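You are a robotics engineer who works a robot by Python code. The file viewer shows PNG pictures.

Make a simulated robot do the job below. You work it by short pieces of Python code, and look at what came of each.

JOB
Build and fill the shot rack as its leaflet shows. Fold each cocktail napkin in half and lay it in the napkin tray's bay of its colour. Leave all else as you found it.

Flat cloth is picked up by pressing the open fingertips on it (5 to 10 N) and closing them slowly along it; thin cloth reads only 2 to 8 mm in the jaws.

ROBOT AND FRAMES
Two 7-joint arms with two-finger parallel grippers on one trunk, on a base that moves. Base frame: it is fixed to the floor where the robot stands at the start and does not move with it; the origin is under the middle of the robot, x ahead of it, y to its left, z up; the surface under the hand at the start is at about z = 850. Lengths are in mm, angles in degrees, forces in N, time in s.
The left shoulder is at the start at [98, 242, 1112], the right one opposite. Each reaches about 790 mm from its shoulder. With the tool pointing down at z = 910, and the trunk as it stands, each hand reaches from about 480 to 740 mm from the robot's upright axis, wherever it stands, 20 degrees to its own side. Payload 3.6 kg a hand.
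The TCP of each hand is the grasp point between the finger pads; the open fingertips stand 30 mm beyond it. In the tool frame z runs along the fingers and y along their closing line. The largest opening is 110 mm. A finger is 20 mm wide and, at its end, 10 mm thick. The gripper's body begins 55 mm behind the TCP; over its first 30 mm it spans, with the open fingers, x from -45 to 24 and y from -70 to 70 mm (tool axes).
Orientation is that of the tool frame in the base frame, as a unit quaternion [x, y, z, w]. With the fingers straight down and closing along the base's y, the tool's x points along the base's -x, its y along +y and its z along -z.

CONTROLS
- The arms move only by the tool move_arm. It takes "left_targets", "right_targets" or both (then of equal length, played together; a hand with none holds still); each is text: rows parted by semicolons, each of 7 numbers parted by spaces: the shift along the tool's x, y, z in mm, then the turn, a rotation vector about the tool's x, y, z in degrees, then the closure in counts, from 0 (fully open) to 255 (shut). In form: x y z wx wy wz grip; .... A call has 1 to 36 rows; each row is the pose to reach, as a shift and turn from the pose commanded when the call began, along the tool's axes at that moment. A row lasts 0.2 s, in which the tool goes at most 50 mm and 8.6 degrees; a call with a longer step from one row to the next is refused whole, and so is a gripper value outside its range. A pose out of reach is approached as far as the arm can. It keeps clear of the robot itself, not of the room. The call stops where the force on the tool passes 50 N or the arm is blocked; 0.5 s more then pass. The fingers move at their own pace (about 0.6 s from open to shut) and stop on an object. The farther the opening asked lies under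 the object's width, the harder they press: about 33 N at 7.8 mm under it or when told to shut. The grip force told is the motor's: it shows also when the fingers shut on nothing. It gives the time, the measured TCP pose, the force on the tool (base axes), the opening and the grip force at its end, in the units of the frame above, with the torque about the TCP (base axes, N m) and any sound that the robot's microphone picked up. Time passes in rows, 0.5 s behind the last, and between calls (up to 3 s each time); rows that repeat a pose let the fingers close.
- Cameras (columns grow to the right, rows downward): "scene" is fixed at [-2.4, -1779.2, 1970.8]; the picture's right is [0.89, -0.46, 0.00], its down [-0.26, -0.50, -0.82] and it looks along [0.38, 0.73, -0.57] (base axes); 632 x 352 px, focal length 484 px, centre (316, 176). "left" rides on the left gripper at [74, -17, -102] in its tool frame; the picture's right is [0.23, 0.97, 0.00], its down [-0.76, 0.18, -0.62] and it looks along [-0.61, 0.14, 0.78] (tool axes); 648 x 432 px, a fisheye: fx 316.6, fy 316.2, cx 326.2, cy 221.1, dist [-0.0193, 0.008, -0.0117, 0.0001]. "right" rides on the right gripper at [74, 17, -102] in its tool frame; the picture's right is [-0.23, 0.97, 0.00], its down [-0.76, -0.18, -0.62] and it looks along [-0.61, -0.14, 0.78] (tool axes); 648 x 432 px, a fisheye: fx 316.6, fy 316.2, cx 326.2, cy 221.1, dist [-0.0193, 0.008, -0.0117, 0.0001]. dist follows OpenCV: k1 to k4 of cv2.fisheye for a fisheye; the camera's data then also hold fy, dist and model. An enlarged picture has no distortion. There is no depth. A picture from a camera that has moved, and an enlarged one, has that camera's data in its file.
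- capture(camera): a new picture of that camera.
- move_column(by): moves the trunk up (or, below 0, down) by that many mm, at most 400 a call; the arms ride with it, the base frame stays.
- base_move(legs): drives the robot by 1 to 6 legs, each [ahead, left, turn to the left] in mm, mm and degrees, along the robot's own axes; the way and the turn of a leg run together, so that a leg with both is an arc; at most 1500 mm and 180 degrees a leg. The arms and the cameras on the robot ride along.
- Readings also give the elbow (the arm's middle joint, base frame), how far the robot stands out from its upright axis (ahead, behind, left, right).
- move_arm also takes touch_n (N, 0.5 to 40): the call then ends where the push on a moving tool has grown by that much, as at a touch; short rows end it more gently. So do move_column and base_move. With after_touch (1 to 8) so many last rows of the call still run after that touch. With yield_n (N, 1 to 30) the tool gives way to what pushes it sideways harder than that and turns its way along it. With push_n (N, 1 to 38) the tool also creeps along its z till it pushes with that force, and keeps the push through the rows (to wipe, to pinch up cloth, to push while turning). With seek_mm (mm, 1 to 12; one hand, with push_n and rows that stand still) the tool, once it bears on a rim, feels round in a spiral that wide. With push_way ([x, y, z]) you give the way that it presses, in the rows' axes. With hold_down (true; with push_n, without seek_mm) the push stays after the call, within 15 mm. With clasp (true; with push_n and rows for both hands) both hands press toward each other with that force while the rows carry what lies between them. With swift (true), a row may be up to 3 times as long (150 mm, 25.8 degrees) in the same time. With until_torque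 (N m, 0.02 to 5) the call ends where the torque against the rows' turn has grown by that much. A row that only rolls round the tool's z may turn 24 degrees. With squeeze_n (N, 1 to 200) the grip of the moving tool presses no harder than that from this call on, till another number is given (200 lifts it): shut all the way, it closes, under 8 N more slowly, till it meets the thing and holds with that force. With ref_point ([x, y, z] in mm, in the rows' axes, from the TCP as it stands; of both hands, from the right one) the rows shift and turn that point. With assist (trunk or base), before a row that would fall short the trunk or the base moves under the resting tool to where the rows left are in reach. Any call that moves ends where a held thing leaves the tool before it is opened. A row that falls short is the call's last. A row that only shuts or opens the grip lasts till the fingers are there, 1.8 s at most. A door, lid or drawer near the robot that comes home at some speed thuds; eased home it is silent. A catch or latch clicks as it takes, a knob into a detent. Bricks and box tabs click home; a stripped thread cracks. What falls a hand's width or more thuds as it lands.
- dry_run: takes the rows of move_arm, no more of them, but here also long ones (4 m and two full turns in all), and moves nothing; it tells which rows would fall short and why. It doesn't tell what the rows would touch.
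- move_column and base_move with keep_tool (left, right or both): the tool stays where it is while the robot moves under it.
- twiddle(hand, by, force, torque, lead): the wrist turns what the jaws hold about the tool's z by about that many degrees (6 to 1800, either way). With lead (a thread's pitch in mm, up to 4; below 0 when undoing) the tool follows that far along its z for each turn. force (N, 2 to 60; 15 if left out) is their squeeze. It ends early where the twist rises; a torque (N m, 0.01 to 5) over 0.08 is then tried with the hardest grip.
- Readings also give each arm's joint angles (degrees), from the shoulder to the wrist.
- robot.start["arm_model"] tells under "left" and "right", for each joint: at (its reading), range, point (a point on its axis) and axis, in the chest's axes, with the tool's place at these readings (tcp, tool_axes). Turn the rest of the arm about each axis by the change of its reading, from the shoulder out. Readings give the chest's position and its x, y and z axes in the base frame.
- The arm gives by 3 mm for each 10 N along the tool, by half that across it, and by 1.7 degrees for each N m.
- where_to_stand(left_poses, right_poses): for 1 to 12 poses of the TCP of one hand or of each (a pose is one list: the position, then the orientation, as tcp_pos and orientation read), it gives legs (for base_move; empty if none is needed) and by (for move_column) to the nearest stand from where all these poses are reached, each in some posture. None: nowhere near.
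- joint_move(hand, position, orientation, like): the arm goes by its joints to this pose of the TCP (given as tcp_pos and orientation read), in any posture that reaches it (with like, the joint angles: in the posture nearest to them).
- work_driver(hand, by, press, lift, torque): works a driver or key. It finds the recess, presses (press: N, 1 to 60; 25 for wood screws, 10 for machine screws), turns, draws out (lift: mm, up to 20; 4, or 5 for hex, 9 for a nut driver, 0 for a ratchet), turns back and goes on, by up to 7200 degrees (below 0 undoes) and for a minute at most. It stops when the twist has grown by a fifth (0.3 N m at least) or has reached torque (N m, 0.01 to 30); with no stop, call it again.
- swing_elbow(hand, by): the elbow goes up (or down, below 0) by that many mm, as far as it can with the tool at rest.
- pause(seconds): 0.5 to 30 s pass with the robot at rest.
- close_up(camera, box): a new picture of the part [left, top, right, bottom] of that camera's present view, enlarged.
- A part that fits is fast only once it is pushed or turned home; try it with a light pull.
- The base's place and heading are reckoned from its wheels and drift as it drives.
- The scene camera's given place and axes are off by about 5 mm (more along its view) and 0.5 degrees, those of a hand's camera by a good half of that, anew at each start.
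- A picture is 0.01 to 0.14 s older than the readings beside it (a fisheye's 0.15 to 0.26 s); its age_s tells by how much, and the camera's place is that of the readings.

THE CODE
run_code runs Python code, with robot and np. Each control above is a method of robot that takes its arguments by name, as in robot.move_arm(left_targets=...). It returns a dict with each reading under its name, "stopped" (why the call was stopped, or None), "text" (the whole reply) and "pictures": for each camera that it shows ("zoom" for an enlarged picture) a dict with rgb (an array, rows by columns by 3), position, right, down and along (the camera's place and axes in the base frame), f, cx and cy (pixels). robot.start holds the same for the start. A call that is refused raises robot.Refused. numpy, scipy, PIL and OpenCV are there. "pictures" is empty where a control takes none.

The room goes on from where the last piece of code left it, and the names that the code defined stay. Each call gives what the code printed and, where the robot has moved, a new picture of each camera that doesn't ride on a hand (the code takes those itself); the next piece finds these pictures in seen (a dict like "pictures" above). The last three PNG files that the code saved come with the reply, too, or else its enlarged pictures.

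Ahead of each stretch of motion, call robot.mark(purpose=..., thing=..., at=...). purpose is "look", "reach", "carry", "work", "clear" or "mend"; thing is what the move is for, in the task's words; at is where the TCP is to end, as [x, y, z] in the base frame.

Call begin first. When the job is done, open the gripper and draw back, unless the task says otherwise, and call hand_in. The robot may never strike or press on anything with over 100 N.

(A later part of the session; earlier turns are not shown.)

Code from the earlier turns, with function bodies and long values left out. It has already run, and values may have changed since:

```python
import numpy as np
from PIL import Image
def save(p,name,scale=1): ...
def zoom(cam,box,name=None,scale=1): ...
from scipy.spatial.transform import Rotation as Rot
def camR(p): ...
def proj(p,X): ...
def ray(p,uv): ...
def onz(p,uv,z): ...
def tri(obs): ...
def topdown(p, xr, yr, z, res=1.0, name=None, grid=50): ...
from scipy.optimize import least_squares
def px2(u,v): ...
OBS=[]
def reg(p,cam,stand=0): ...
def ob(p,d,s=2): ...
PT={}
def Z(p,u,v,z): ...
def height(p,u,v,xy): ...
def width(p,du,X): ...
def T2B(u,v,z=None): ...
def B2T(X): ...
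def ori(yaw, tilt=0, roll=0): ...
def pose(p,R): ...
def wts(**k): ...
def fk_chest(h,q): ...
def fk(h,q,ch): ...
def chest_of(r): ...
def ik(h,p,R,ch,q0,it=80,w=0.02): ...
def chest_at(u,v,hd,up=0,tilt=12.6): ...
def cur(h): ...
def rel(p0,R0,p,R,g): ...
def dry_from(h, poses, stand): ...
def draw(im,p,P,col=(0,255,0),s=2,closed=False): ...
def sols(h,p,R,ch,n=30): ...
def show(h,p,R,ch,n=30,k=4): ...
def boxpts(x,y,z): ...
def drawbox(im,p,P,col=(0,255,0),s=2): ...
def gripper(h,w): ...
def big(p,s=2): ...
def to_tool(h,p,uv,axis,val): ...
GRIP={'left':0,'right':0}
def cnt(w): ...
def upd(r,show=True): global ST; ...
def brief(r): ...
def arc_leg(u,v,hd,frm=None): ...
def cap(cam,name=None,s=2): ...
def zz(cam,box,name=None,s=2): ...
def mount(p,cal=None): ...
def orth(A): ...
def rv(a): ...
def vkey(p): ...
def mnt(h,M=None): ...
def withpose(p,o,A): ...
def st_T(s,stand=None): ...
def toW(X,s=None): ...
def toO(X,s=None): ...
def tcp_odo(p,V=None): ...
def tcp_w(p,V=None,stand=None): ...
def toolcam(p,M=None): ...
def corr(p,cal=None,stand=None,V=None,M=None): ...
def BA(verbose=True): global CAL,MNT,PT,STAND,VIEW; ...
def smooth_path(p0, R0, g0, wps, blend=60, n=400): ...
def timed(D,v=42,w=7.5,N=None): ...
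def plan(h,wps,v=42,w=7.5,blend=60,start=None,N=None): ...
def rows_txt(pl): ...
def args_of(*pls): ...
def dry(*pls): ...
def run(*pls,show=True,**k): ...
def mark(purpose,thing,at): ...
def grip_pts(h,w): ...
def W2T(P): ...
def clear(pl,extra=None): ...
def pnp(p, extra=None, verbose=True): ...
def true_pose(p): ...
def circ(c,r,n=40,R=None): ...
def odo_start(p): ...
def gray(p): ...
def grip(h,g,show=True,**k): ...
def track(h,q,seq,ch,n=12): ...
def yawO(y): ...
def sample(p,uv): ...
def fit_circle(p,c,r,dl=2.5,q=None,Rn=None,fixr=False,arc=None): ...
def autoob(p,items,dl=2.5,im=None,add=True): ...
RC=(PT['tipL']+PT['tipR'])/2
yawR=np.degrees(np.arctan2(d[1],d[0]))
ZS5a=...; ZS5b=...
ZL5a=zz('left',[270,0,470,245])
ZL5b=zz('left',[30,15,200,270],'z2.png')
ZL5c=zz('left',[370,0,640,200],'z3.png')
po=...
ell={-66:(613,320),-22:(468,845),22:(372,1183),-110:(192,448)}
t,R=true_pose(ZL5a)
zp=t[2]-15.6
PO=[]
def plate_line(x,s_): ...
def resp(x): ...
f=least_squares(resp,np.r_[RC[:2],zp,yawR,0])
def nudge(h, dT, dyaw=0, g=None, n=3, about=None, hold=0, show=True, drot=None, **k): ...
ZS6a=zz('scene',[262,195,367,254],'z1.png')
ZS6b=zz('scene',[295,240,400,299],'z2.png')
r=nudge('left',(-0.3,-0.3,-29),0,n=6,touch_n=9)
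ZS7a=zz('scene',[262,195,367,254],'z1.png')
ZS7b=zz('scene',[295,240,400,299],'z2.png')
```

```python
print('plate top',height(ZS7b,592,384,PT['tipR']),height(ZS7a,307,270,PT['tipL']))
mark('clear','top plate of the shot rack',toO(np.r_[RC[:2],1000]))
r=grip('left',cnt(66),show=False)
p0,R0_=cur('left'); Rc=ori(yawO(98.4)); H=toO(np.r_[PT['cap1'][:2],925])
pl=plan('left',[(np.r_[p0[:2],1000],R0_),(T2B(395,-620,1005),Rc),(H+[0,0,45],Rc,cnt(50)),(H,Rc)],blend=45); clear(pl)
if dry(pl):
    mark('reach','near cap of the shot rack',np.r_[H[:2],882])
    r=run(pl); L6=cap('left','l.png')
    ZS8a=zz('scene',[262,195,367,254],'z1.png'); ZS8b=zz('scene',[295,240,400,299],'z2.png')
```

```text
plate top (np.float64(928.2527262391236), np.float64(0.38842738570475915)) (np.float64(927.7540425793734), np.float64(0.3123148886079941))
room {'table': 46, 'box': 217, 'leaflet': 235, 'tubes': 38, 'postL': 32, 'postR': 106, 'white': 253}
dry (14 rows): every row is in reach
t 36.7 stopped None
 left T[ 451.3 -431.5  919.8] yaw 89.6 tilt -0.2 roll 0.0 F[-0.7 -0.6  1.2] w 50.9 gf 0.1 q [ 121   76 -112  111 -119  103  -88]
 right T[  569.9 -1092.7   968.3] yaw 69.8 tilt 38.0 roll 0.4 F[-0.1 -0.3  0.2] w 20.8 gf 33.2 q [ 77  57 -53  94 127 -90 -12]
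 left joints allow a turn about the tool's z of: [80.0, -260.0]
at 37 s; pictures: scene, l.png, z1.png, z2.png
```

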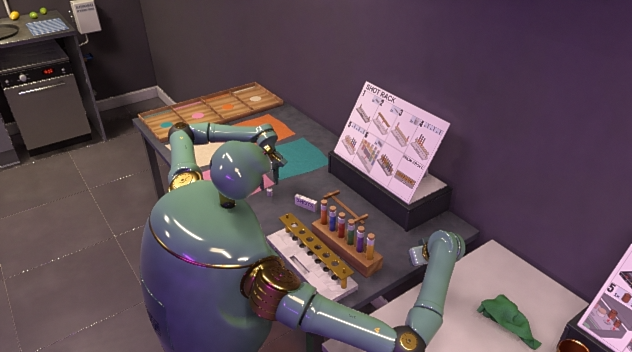

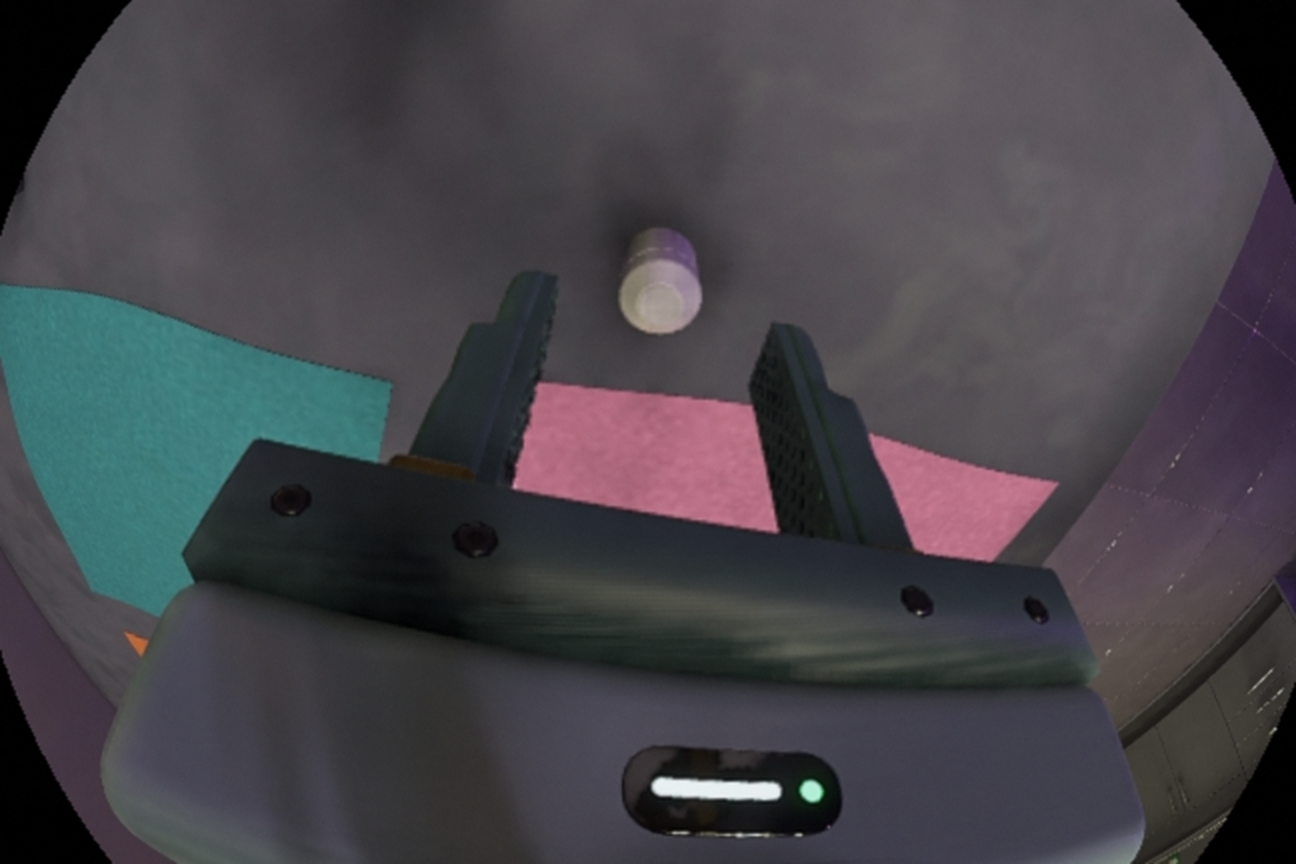

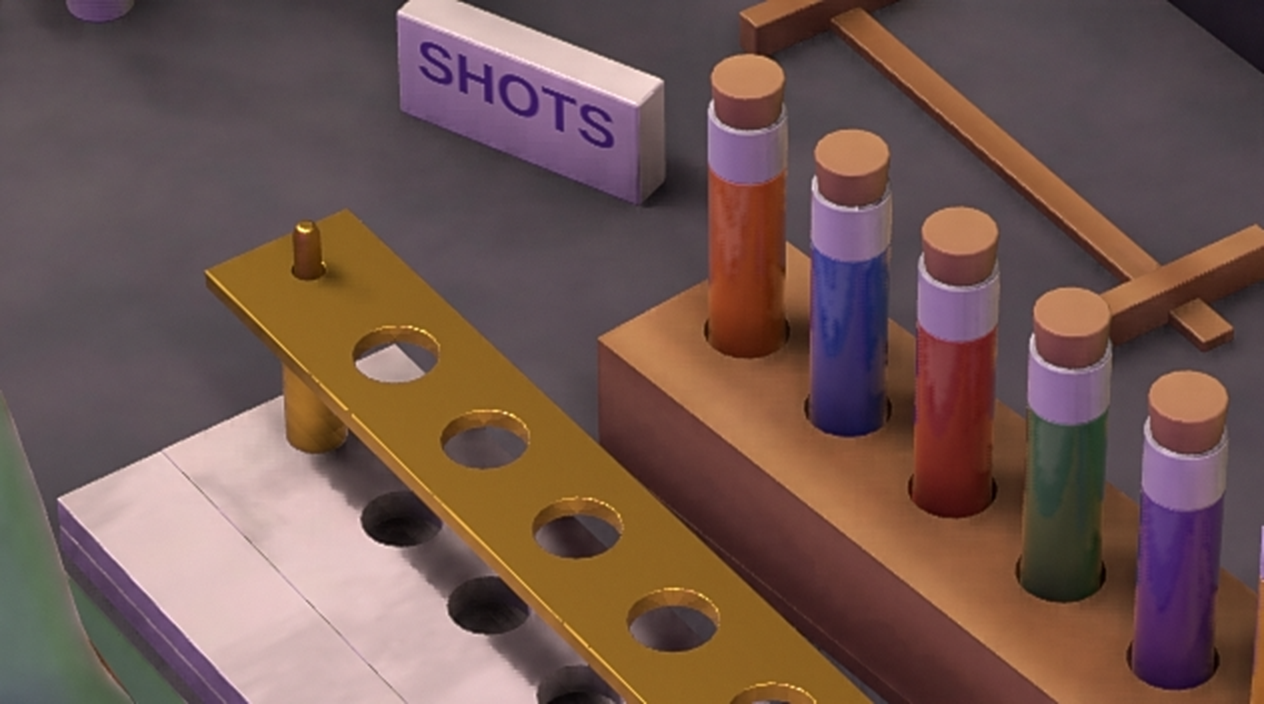

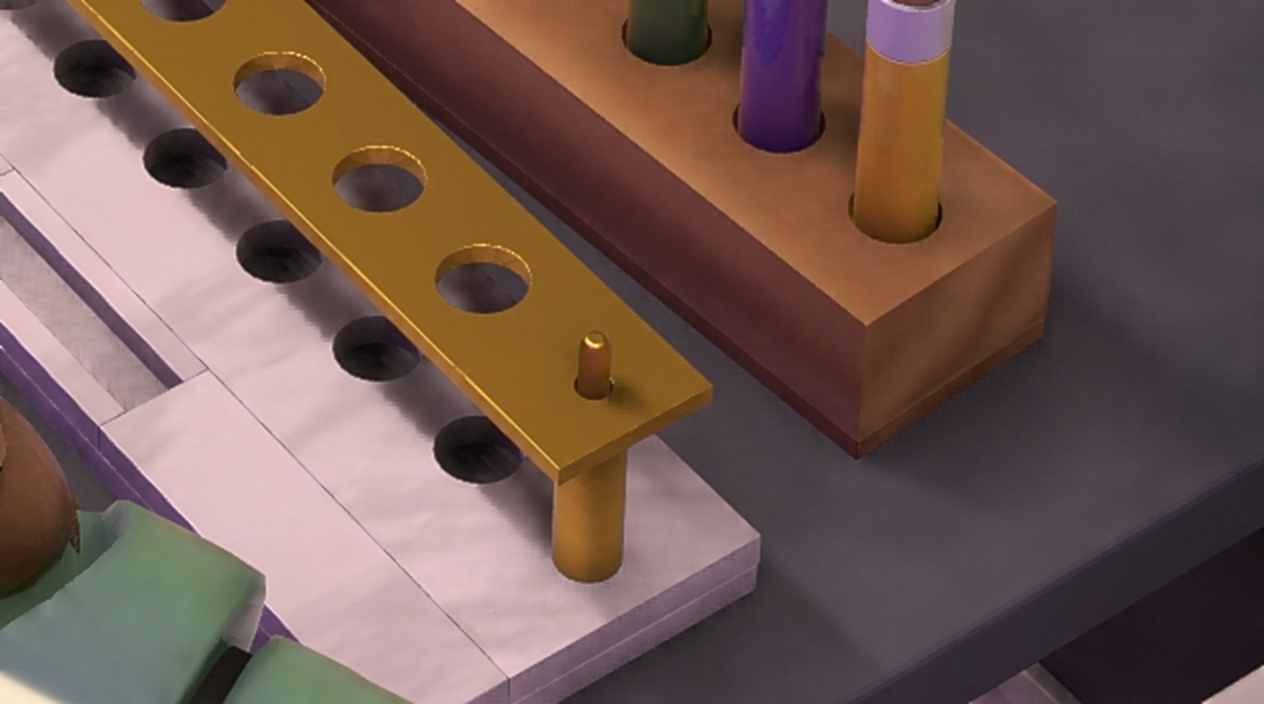

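```python
ZPL=927.4
for i in range(1,7):
    PT['q%d'%i]=np.r_[PT['h%d'%i][:2],ZPL]
    o=fit_circle(ZS8a if i<=3 else ZS8b,PT['q%d'%i],11.9,1.5); print(i,W2T(o[0]-PT['q%d'%i]),o[1:])
ZL6a=zz('left',[280,95,380,185]); im=big(ZL6a); autoob(ZL6a,[('cap1',5.7)],1.5,im=im)
ob(L6,dict(tealNR=(392,382),pinkNR=(1059,483))); pnp(ZL6a)
for dz,r_ in [(-5.3,11.2),(-30,11.2)]: draw(im,ZL6a,circ(PT['cap1']+[0,0,dz],r_),(255,255,0))
Image.fromarray(im).save('z1.png')
t,R=true_pose(ZL6a); print(B2T(t),R.inv().apply(PT['cap1']-t))
```

```text
1 [0.  0.4 0. ] (np.float64(11.752843103696389), np.float64(0.7777777777777778))
2 [0.1 0.5 0. ] (np.float64(11.76795942277052), np.float64(0.7361111111111112))
3 [0.1 0.4 0. ] (np.float64(11.73197339450553), np.float64(0.6527777777777778))
4 [0.2 0.5 0. ] (np.float64(11.816139075456931), np.float64(0.6666666666666667))
5 [0.  0.5 0. ] (np.float64(11.72911249611824), np.float64(0.75))
6 [0.1 0.5 0. ] (np.float64(11.82733142007304), np.float64(0.736111111111111))
cap1 d [ 0.1 -0.5] r 6.77 inl 0.72
view [-0.04  0.15  1.15 -0.07  0.06  0.02] [('cap1', 1.8), ('tealNR', 2.9), ('pinkNR', 1.9)]
[ 450.6 -435.4  921. ] [-0.7  0.1 43.4]
at 37 s; pictures: z1.png
```

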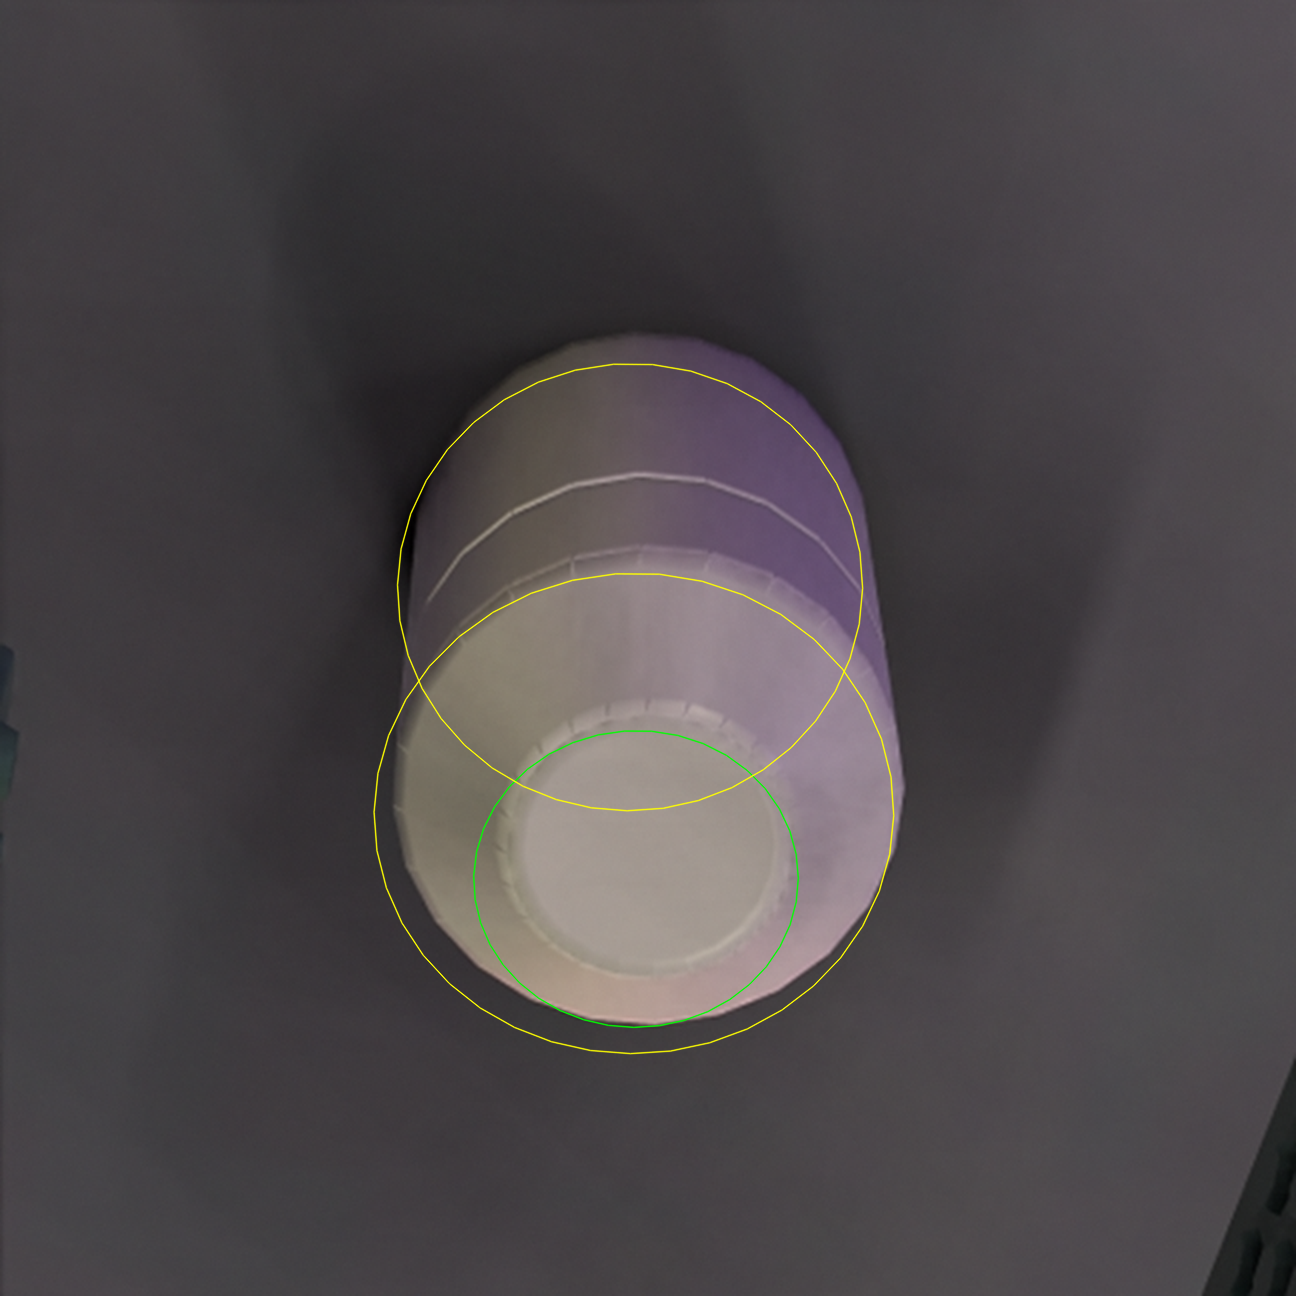

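```python
OBS[:]=[o for o in OBS if o[0] is not ZL6a]; ob(ZL6a,dict(cap1=(646,843))); pnp(ZL6a)
t,R=true_pose(ZL6a); print(B2T(t),R.inv().apply(PT['cap1']-t))
G=toO(np.r_[PT['cap1'][:2],884])
pl=plan('left',[(G,Rc,cnt(42))],v=20,start=odo_start(ZL6a)); pl['rows']+=[(G,Rc,255)]
r=run(pl)
ZL7a=zz('left',[275,120,385,230],'z1.png'); L7=cap('left')
if 18<r['left_grip_width']<25:
    p0,R0_=cur('left'); H=toO(np.r_[PT['tipL'][:2],943.7+36+14])
    pl=plan('left',[(np.r_[p0[:2],960],Rc),(T2B(390,-590,1012),Rc),(H+[0,0,18],Rc),(H,Rc)],blend=45); clear(pl,np.array([[0,0,37.]])); pl['rows']+=[pl['rows'][-1]]
    if dry(pl):
        mark('carry','near cap of the shot rack',H-[0,0,30])
        r=run(pl); L8=cap('left','l.png'); ZS9=zz('scene',[250,185,355,244],'z2.png')
```

```text
view [-0.18  1.54  1.67 -0.03  0.05  0.05] [('tealNR', 0.8), ('pinkNR', 1.0), ('cap1', 1.3)]
[ 450.6 -434.   921.5] [ 0.7  0.2 43.9]
t 38.4 stopped None
 left T[ 451.1 -432.4  885.1] yaw 90.2 tilt -0.0 roll 0.0 F[-2.1 -1.   2.9] w 20.7 gf 32.8 q [ 118   75 -115  111 -118   95  -84]
 right T[  569.6 -1092.9   968.3] yaw 69.8 tilt 38.1 roll 0.3 F[-0.8 -0.7 -0.7] w 20.8 gf 33.0 q [ 77  57 -53  94 127 -90 -12]
 left joints allow a turn about the tool's z of: [90.0, -260.0]
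room {'table': 0, 'box': 215, 'leaflet': 235, 'tubes': 74, 'postL': 13, 'postR': 247, 'white': 400}
dry (11 rows): every row is in reach
t 41.0 stopped None
 left T[ 383.2 -670.8  995. ] yaw 90.2 tilt 0.1 roll -0.1 F[0.5 0.9 0.2] w 20.7 gf 32.6 q [ 122   46  -96  131 -108  106  -39]
 right T[  569.7 -1093.    968.2] yaw 69.8 tilt 38.1 roll 0.3 F[-0.3  0.1  0.5] w 20.8 gf 33.1 q [ 77  57 -53  95 127 -90 -11]
 left joints allow a turn about the tool's z of: [130.0, -240.0]
at 41 s; pictures: scene, z1.png, l.png, z2.png
```

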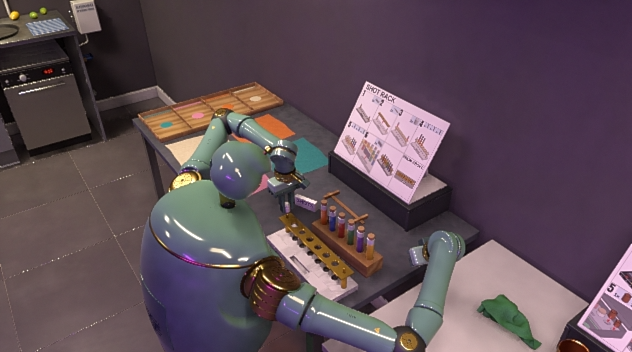

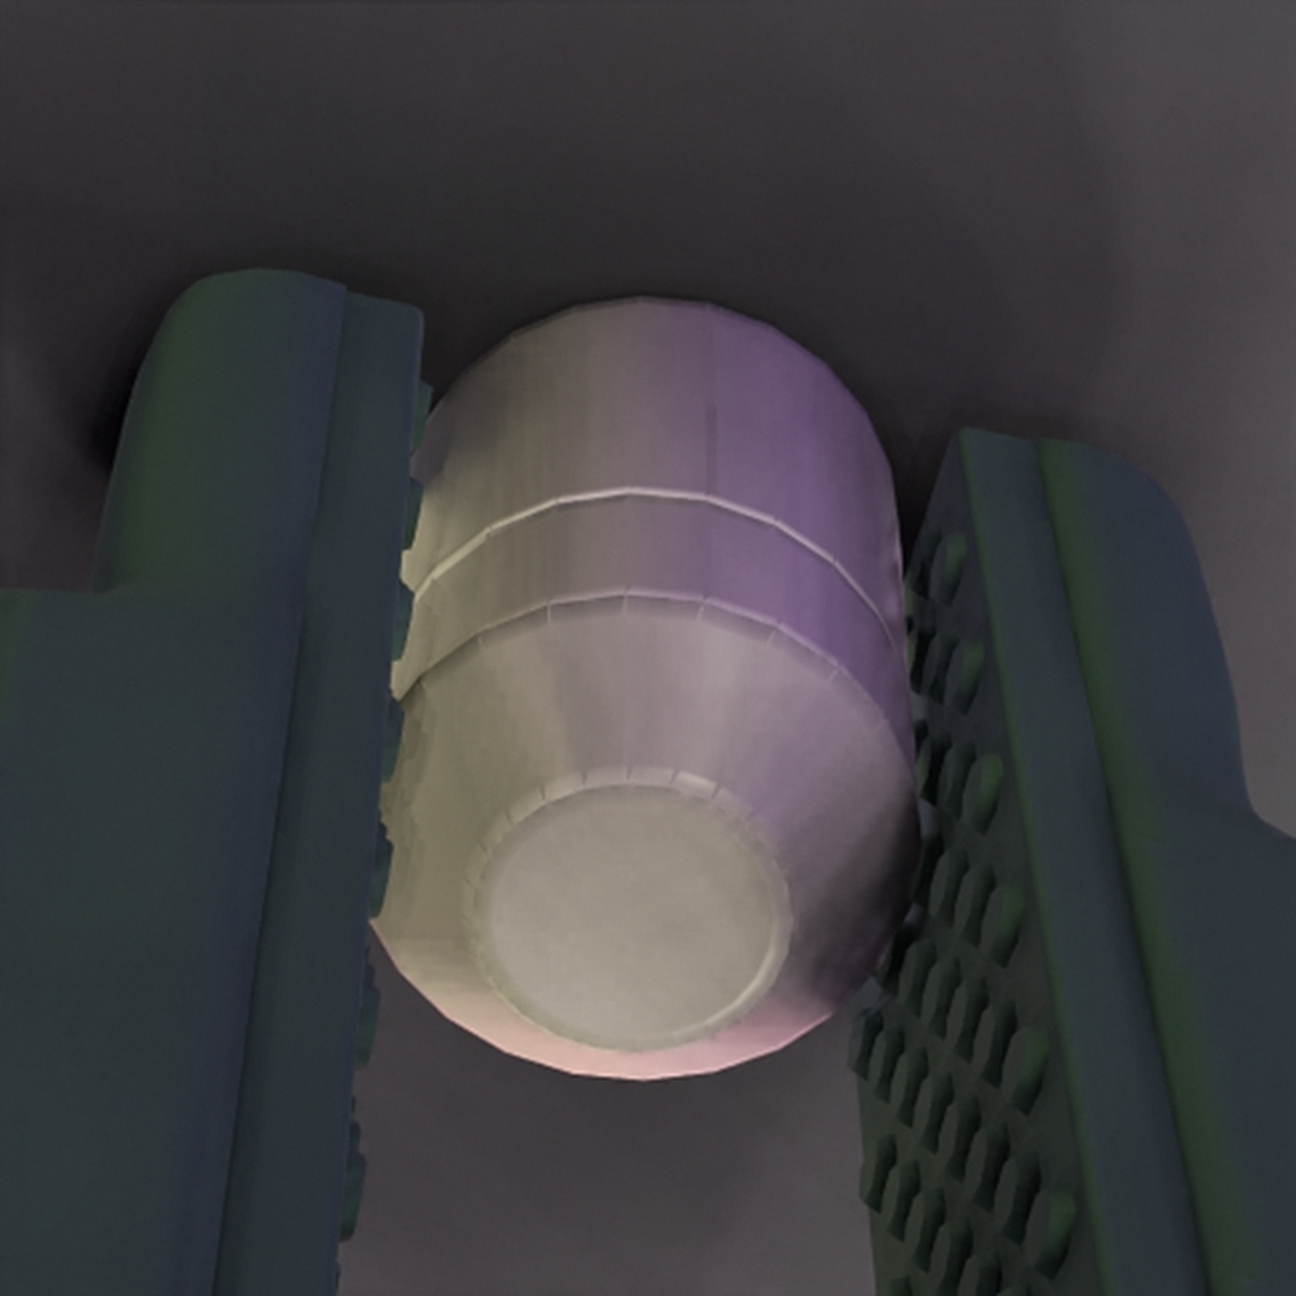

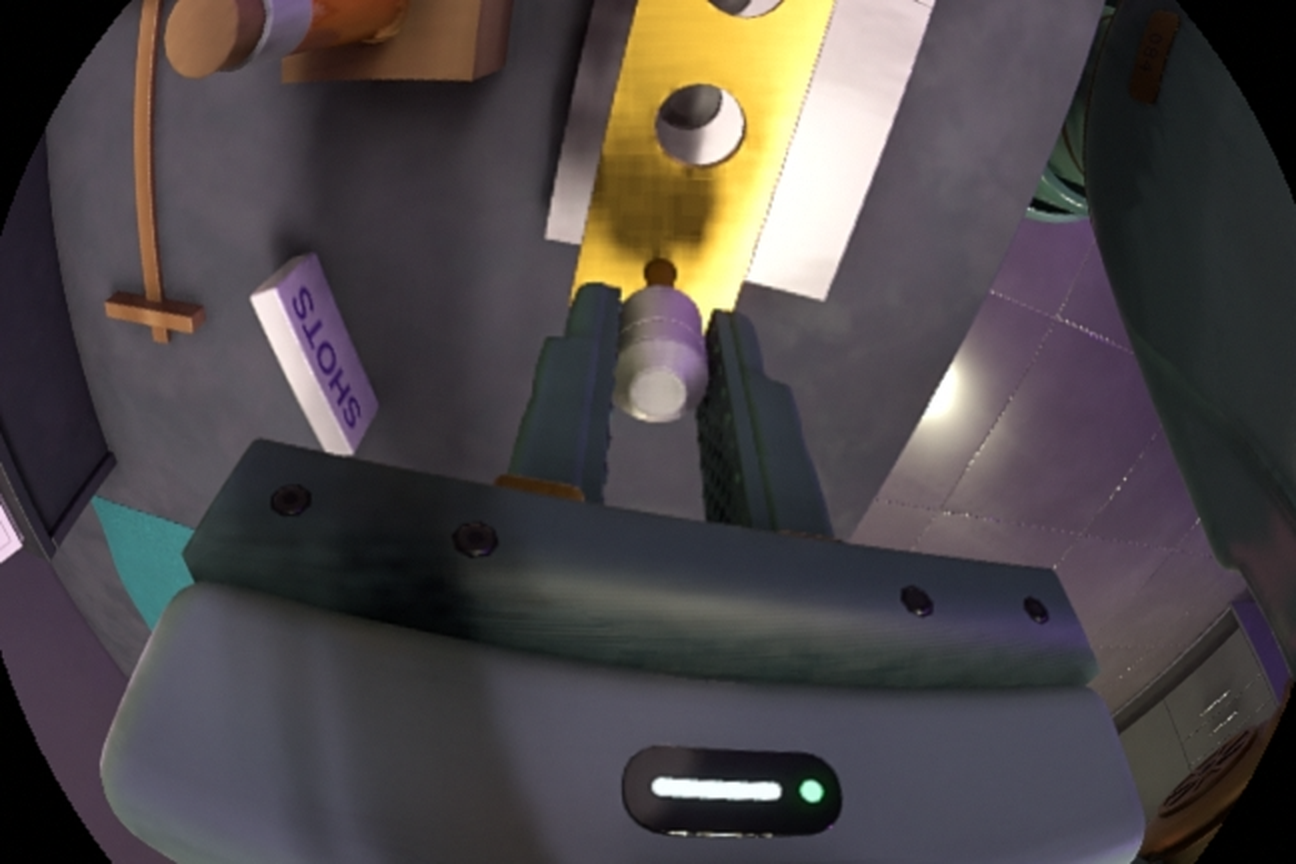

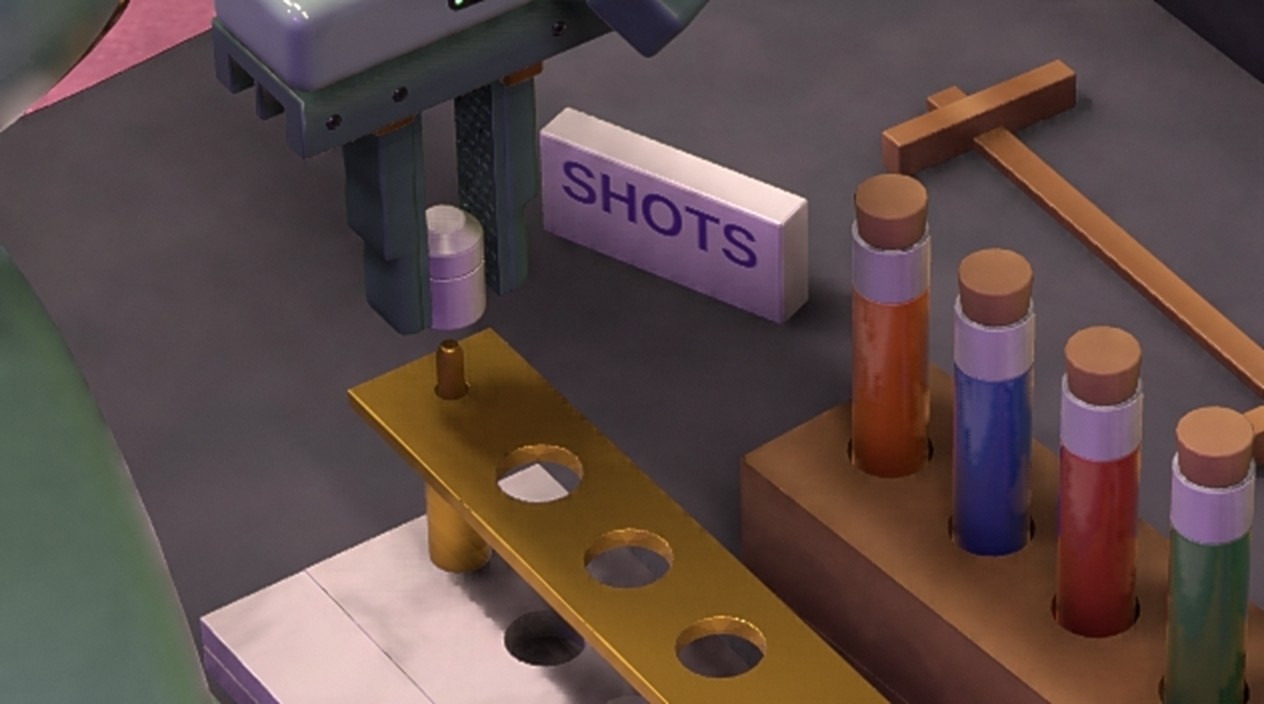

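```python
ZL8a=zz('left',[275,110,385,220]); ZL8b=zz('left',[130,0,470,170],'z2.png'); ZS9b=zz('scene',[268,195,308,225],'z3.png')
save(ZL8a,'z1.png',2)
```

```text
at 41 s; pictures: z2.png, z3.png, z1.png
```

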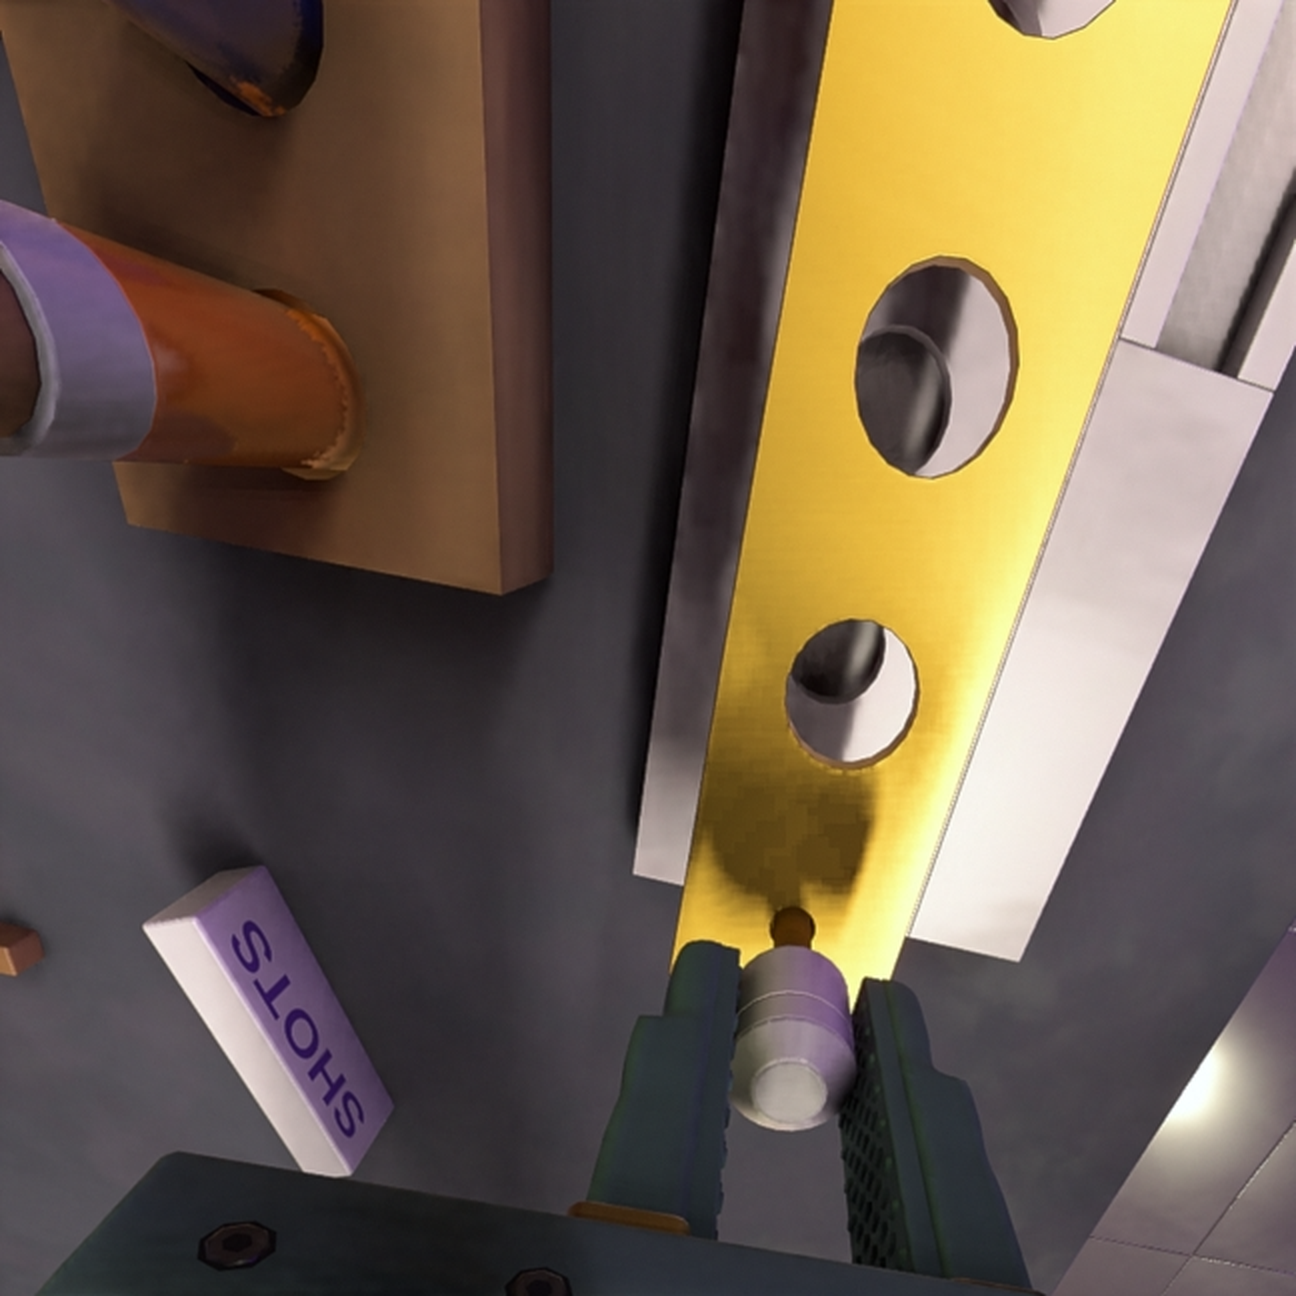

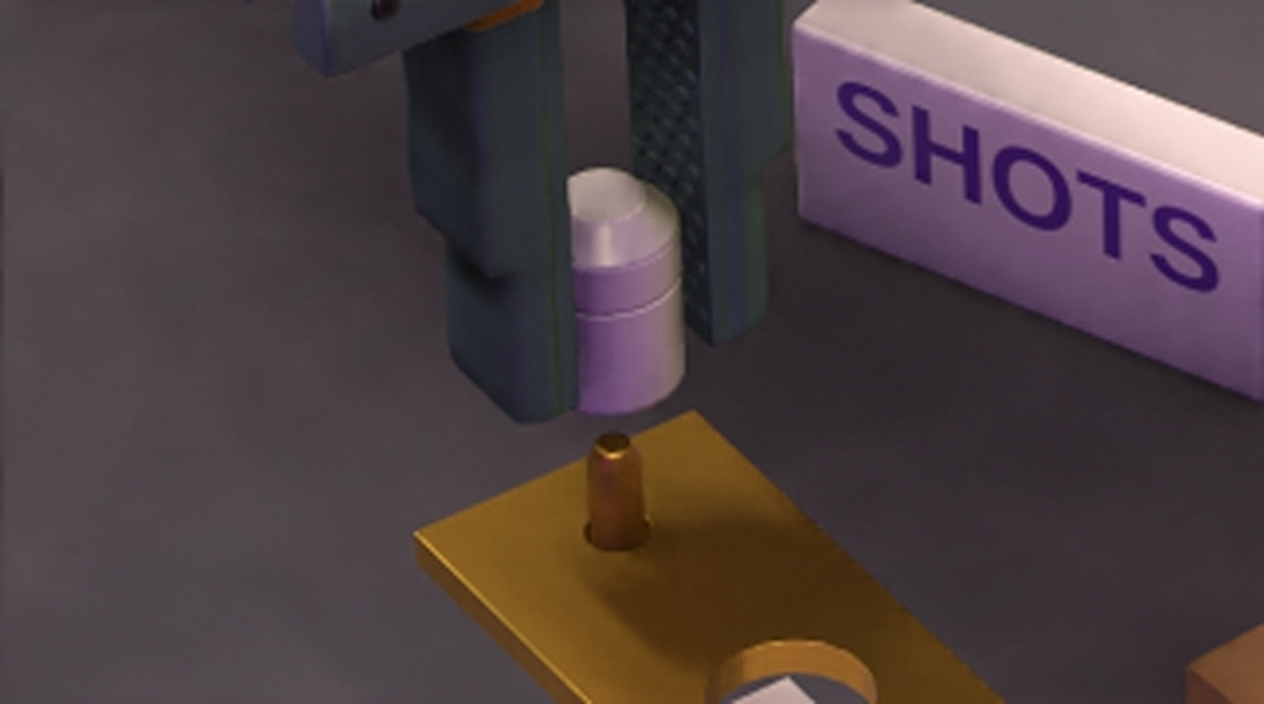

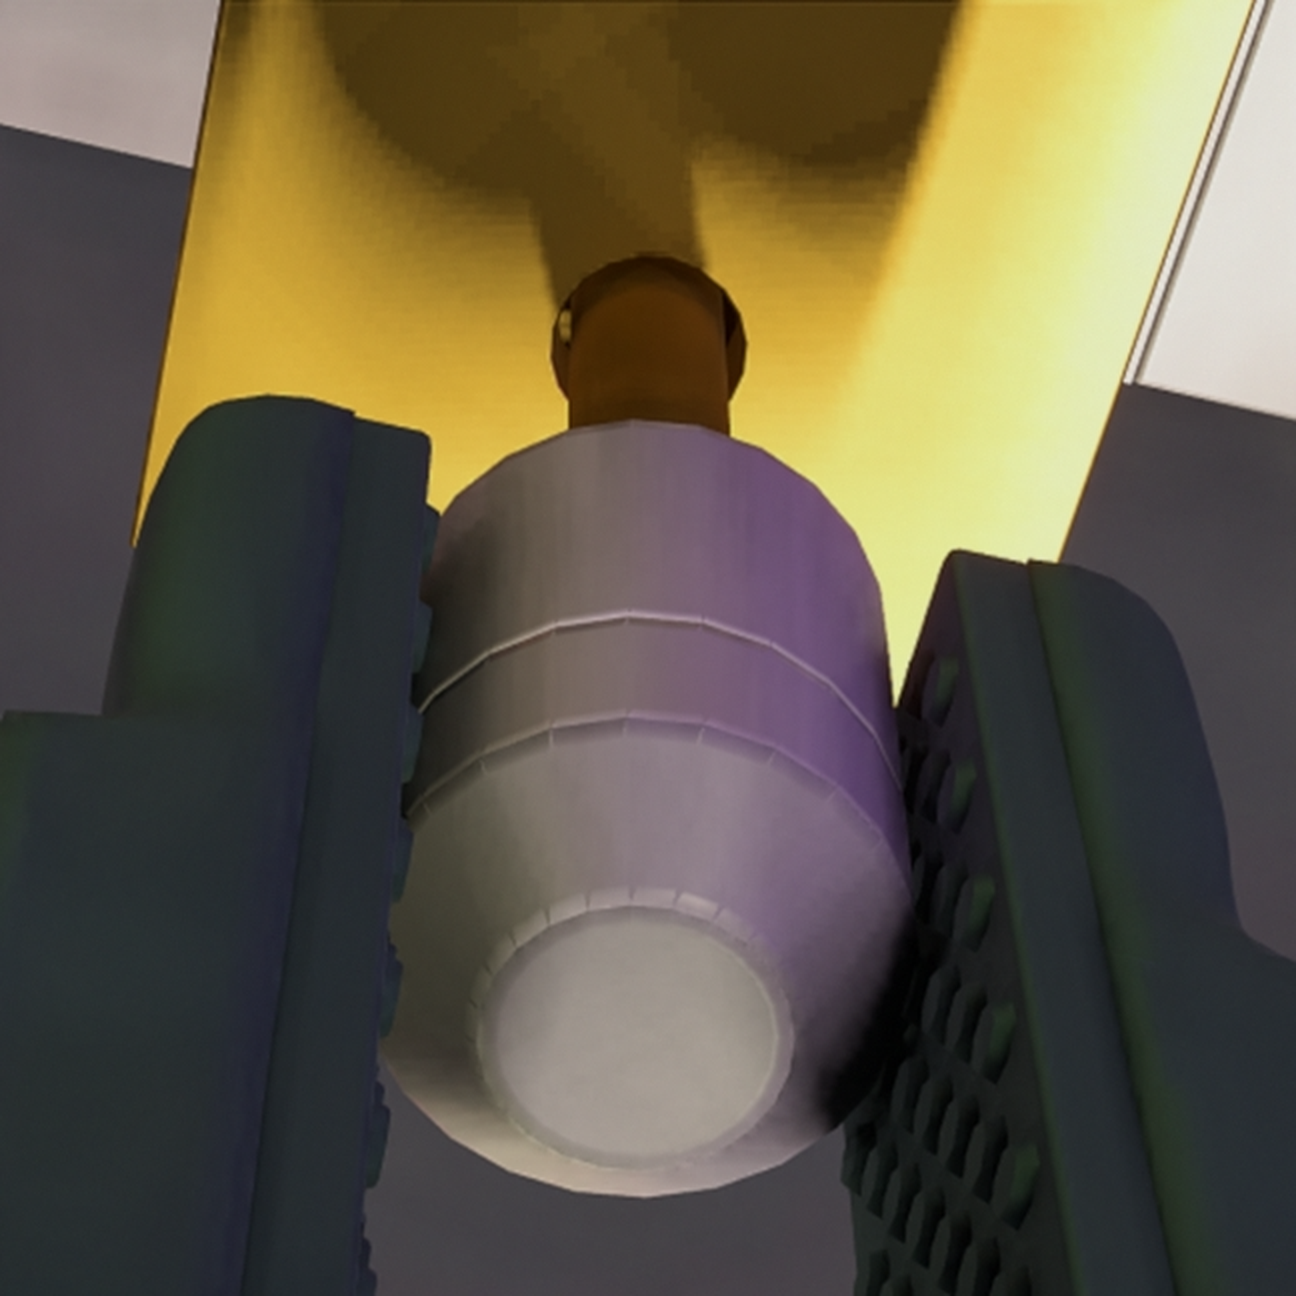

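```python
ob(ZL8b,dict(bFL=(633,875),bNL=(1020,962),kNL=(500,595),sFL=(1155,349),sNL=(1237,378),gFR=(143,927)))
PT['qL']=np.r_[PT['tipL'][:2],ZPL]
autoob(ZL8b,[('q1',11.9),('q2',11.9)],2); ob(ZL8a,dict(qL=(649,346)))
pnp(ZL8a)
X,e=tri([(corr(ZL8a),px2(633,1033)),(corr(ZS9b),px2(605,195))]); print('cap top - pin tip',W2T(X-PT['tipL']),e)
print('pin in scene',W2T(Z(ZS9b,613,443,PT['tipL'][2])-PT['tipL']))
t,R=true_pose(ZL8a); print('in tool',R.inv().apply(X-t),B2T(t))
o=fit_circle(ZL8a,X+[0,0,-30],11.2,1.5,arc=(-81.6-55,-81.6+55),fixr=True); print('bottom rim (hand)',W2T(o[0]-PT['tipL']),o[1:])
im=big(ZS9b)
for dz,r_ in [(0,6),(-5.3,11.2),(-30,11.2)]: draw(im,ZS9b,circ(X+[0,0,dz],r_),(0,255,0))
Image.fromarray(im).save('z1.png')
```

```text
q1 d [ 0.9 -1.5] r 11.52 inl 0.90
q2 d [ 0.5 -1.3] r 12.06 inl 0.90
view [-0.7   1.07 -0.67 -0.08 -0.03 -0.05] [('bFL', 0.3), ('bNL', 0.6), ('kNL', 0.5), ('sFL', 0.3), ('sNL', 1.0), ('gFR', 1.0), ('q1', 2.0), ('q2', 1.0), ('qL', 0.4)]
cap top - pin tip [ 1.   0.6 44.6] [0.5, 0.5]
pin in scene [0.3 0.2 0. ]
in tool [-0.7 -0.3  6.1] [ 381.8 -673.6  994.3]
bottom rim (hand) [ 0.4  1.3 14.6] (np.float64(11.19888817881496), np.float64(1.0))
at 41 s; pictures: z1.png
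```

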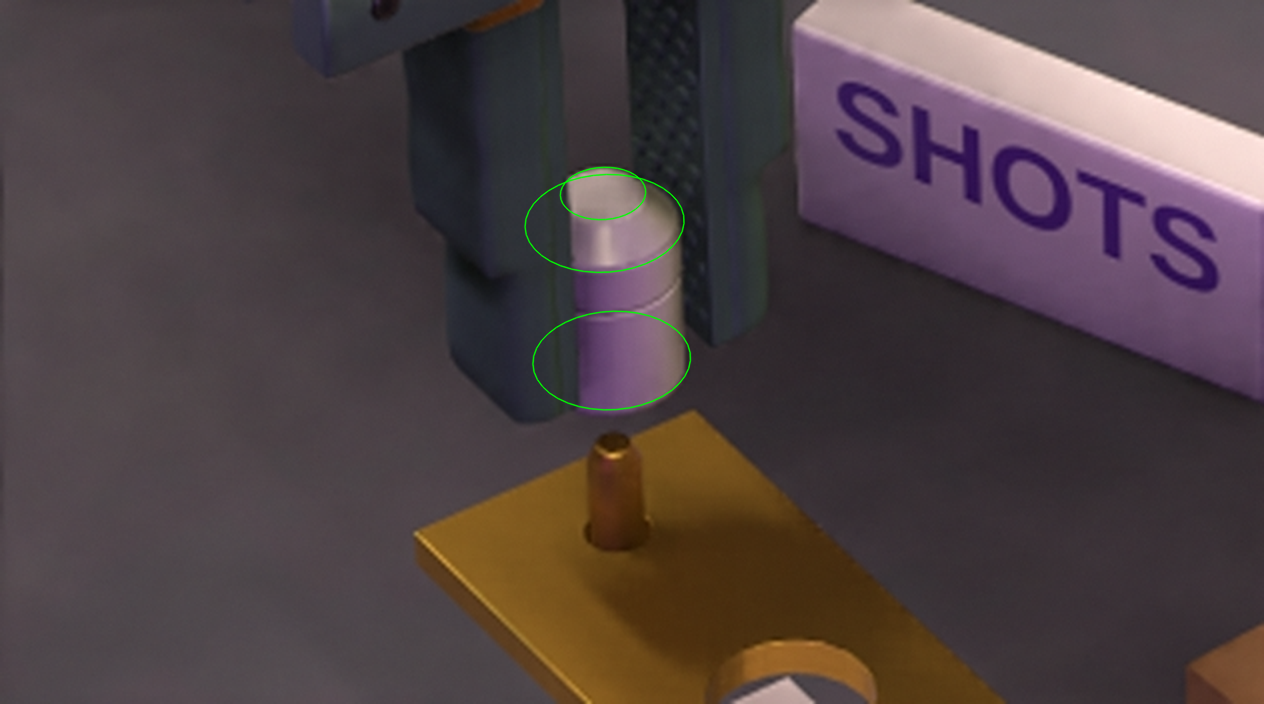

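```python
z0=cur('left')[0][2]
mark('work','near cap of the shot rack',toO(np.r_[PT['tipL'][:2],963.5]))
p0,R0_=cur('left')
rows=[(p0+T2B(-0.5,-0.7,-dz),R0_,255) for dz in (6,12,17,22,26,30,33,36,39,42)]
r=run(dict(h='left',p0=p0,R0=R0_,rows=rows),touch_n=25)
print('went down',z0-cur('left')[0][2]); print(r['text'])
ZS10=zz('scene',[268,200,308,230],'z1.png'); ZL9=zz('left',[275,110,385,220],'z2.png',1)
```

```text
t 43.5 stopped stopped in row 10 (left hand): the force on the tool changed by as much as was asked; the commanded pose now lies on the row's line, as far along as the tool got
 left T[ 381.  -672.1  965.2] yaw 90.1 tilt -0.3 roll -0.2 F[-2.4 -3.1 -1. ] w 20.6 gf 32.5 q [ 120   46  -99  132 -111  102  -36]
 right T[  569.6 -1092.9   968.5] yaw 69.8 tilt 38.1 roll 0.3 F[-0.5  0.3  0.7] w 20.8 gf 32.9 q [ 77  57 -53  95 127 -90 -12]
 left joints allow a turn about the tool's z of: [140.0, -240.0] | heard: snap | stopped in row 10 (left hand): the force on the tool changed by as much as was asked; the commanded pose now lies on the row's line, as far along as the tool got
went down 29.799999999999955
t: 43.5
left_tcp_pos: [475.1, -609.2, 965.2]
left_orientation: [0.758, -0.653, 0.003, 0.0]
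left_force: [-2.4, -3.1, -1.0]
left_wrist_torque: [-0.01, 0.0, 0.01]
left_grip_width: 20.6
left_grip_force: 32.5
left_joint angles: [119.7, 45.9, -99.2, 132.3, -110.7, 101.5, -36.5]
left_elbow: [382.7, -335.6, 1177.1]
right_tcp_pos: [723.1, -998.0, 968.5]
right_orientation: [-0.597, 0.733, 0.208, 0.252]
right_force: [-0.5, 0.3, 0.7]
right_wrist_torque: [0.01, 0.0, 0.0]
right_grip_width: 20.8
right_grip_force: 32.9
right_joint angles: [76.8, 57.0, -52.6, 94.6, 127.3, -90.5, -11.5]
right_elbow: [465.3, -1267.4, 1046.9]
left joints allow a turn about the tool's z of: [140.0, -240.0]
trunk travel left (down, up): [-230.0, 533.0]
robot x, y, heading: [121.9, -820.9, 8.6]
stands out: [617.0, 302.0, 511.0, 566.0]
chest position: [200.5, -812.3, 1116.9]
chest axes: [[0.9653, 0.1439, -0.2178], [-0.1474, 0.9891, 0.0004], [0.2155, 0.0317, 0.976]]
heard: snap
stopped in row 10 (left hand): the force on the tool changed by as much as was asked; the commanded pose now lies on the row's line, as far along as the tool got
at 43 s; pictures: scene, z1.png, z2.png
```

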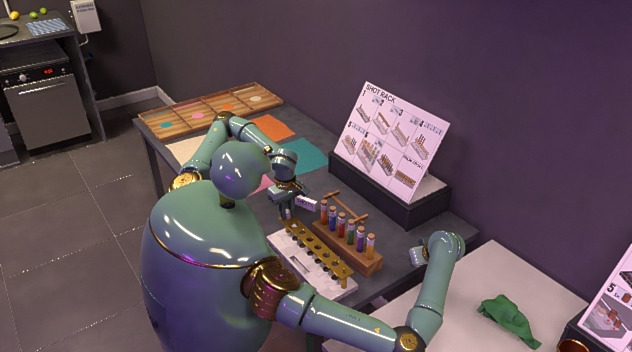

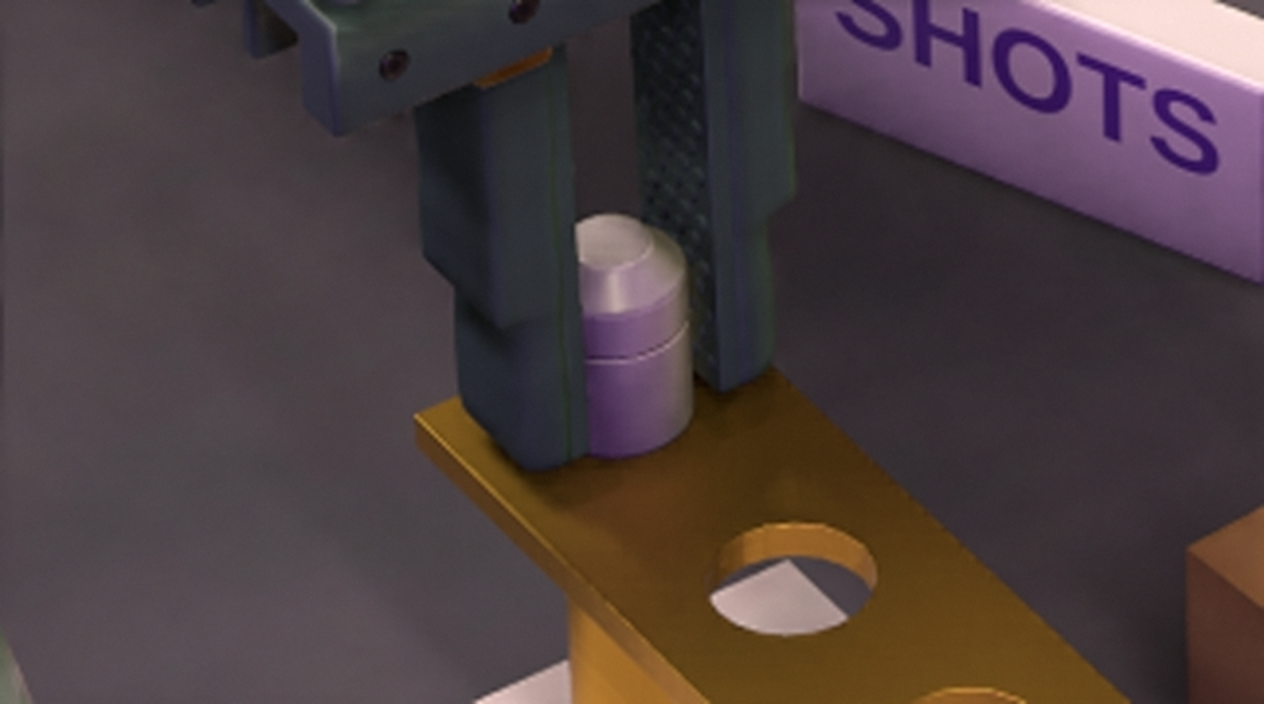

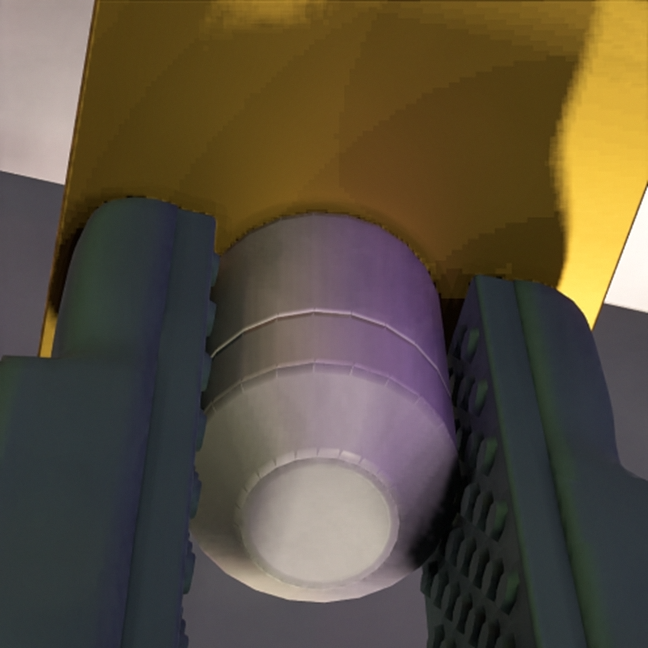

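```python
print('cap top z',height(ZS10,612,241,PT['tipL']))
z0=cur('left')[0][2]
r=nudge('left',(0,0,1.6),n=1,hold=2)
print('rose',cur('left')[0][2]-z0)
ZS11=zz('scene',[268,200,308,230],'z1.png')
```

```text
cap top z (np.float64(959.3233973041746), np.float64(0.6370431461063586))
t 44.1 stopped None
 left T[ 380.9 -672.1  965.2] yaw 90.1 tilt -0.3 roll -0.2 F[ 0.5 -3.1 -3.4] w 20.6 gf 33.1 q [ 120   46  -99  132 -111  102  -36]
 right T[  569.9 -1093.3   968.2] yaw 69.8 tilt 38.0 roll 0.4 F[ 0.5 -0.5  0.8] w 20.8 gf 33.1 q [ 77  57 -53  95 127 -90 -12]
 left joints allow a turn about the tool's z of: [140.0, -240.0]
rose 0.0
at 44 s; pictures: scene, z1.png
```

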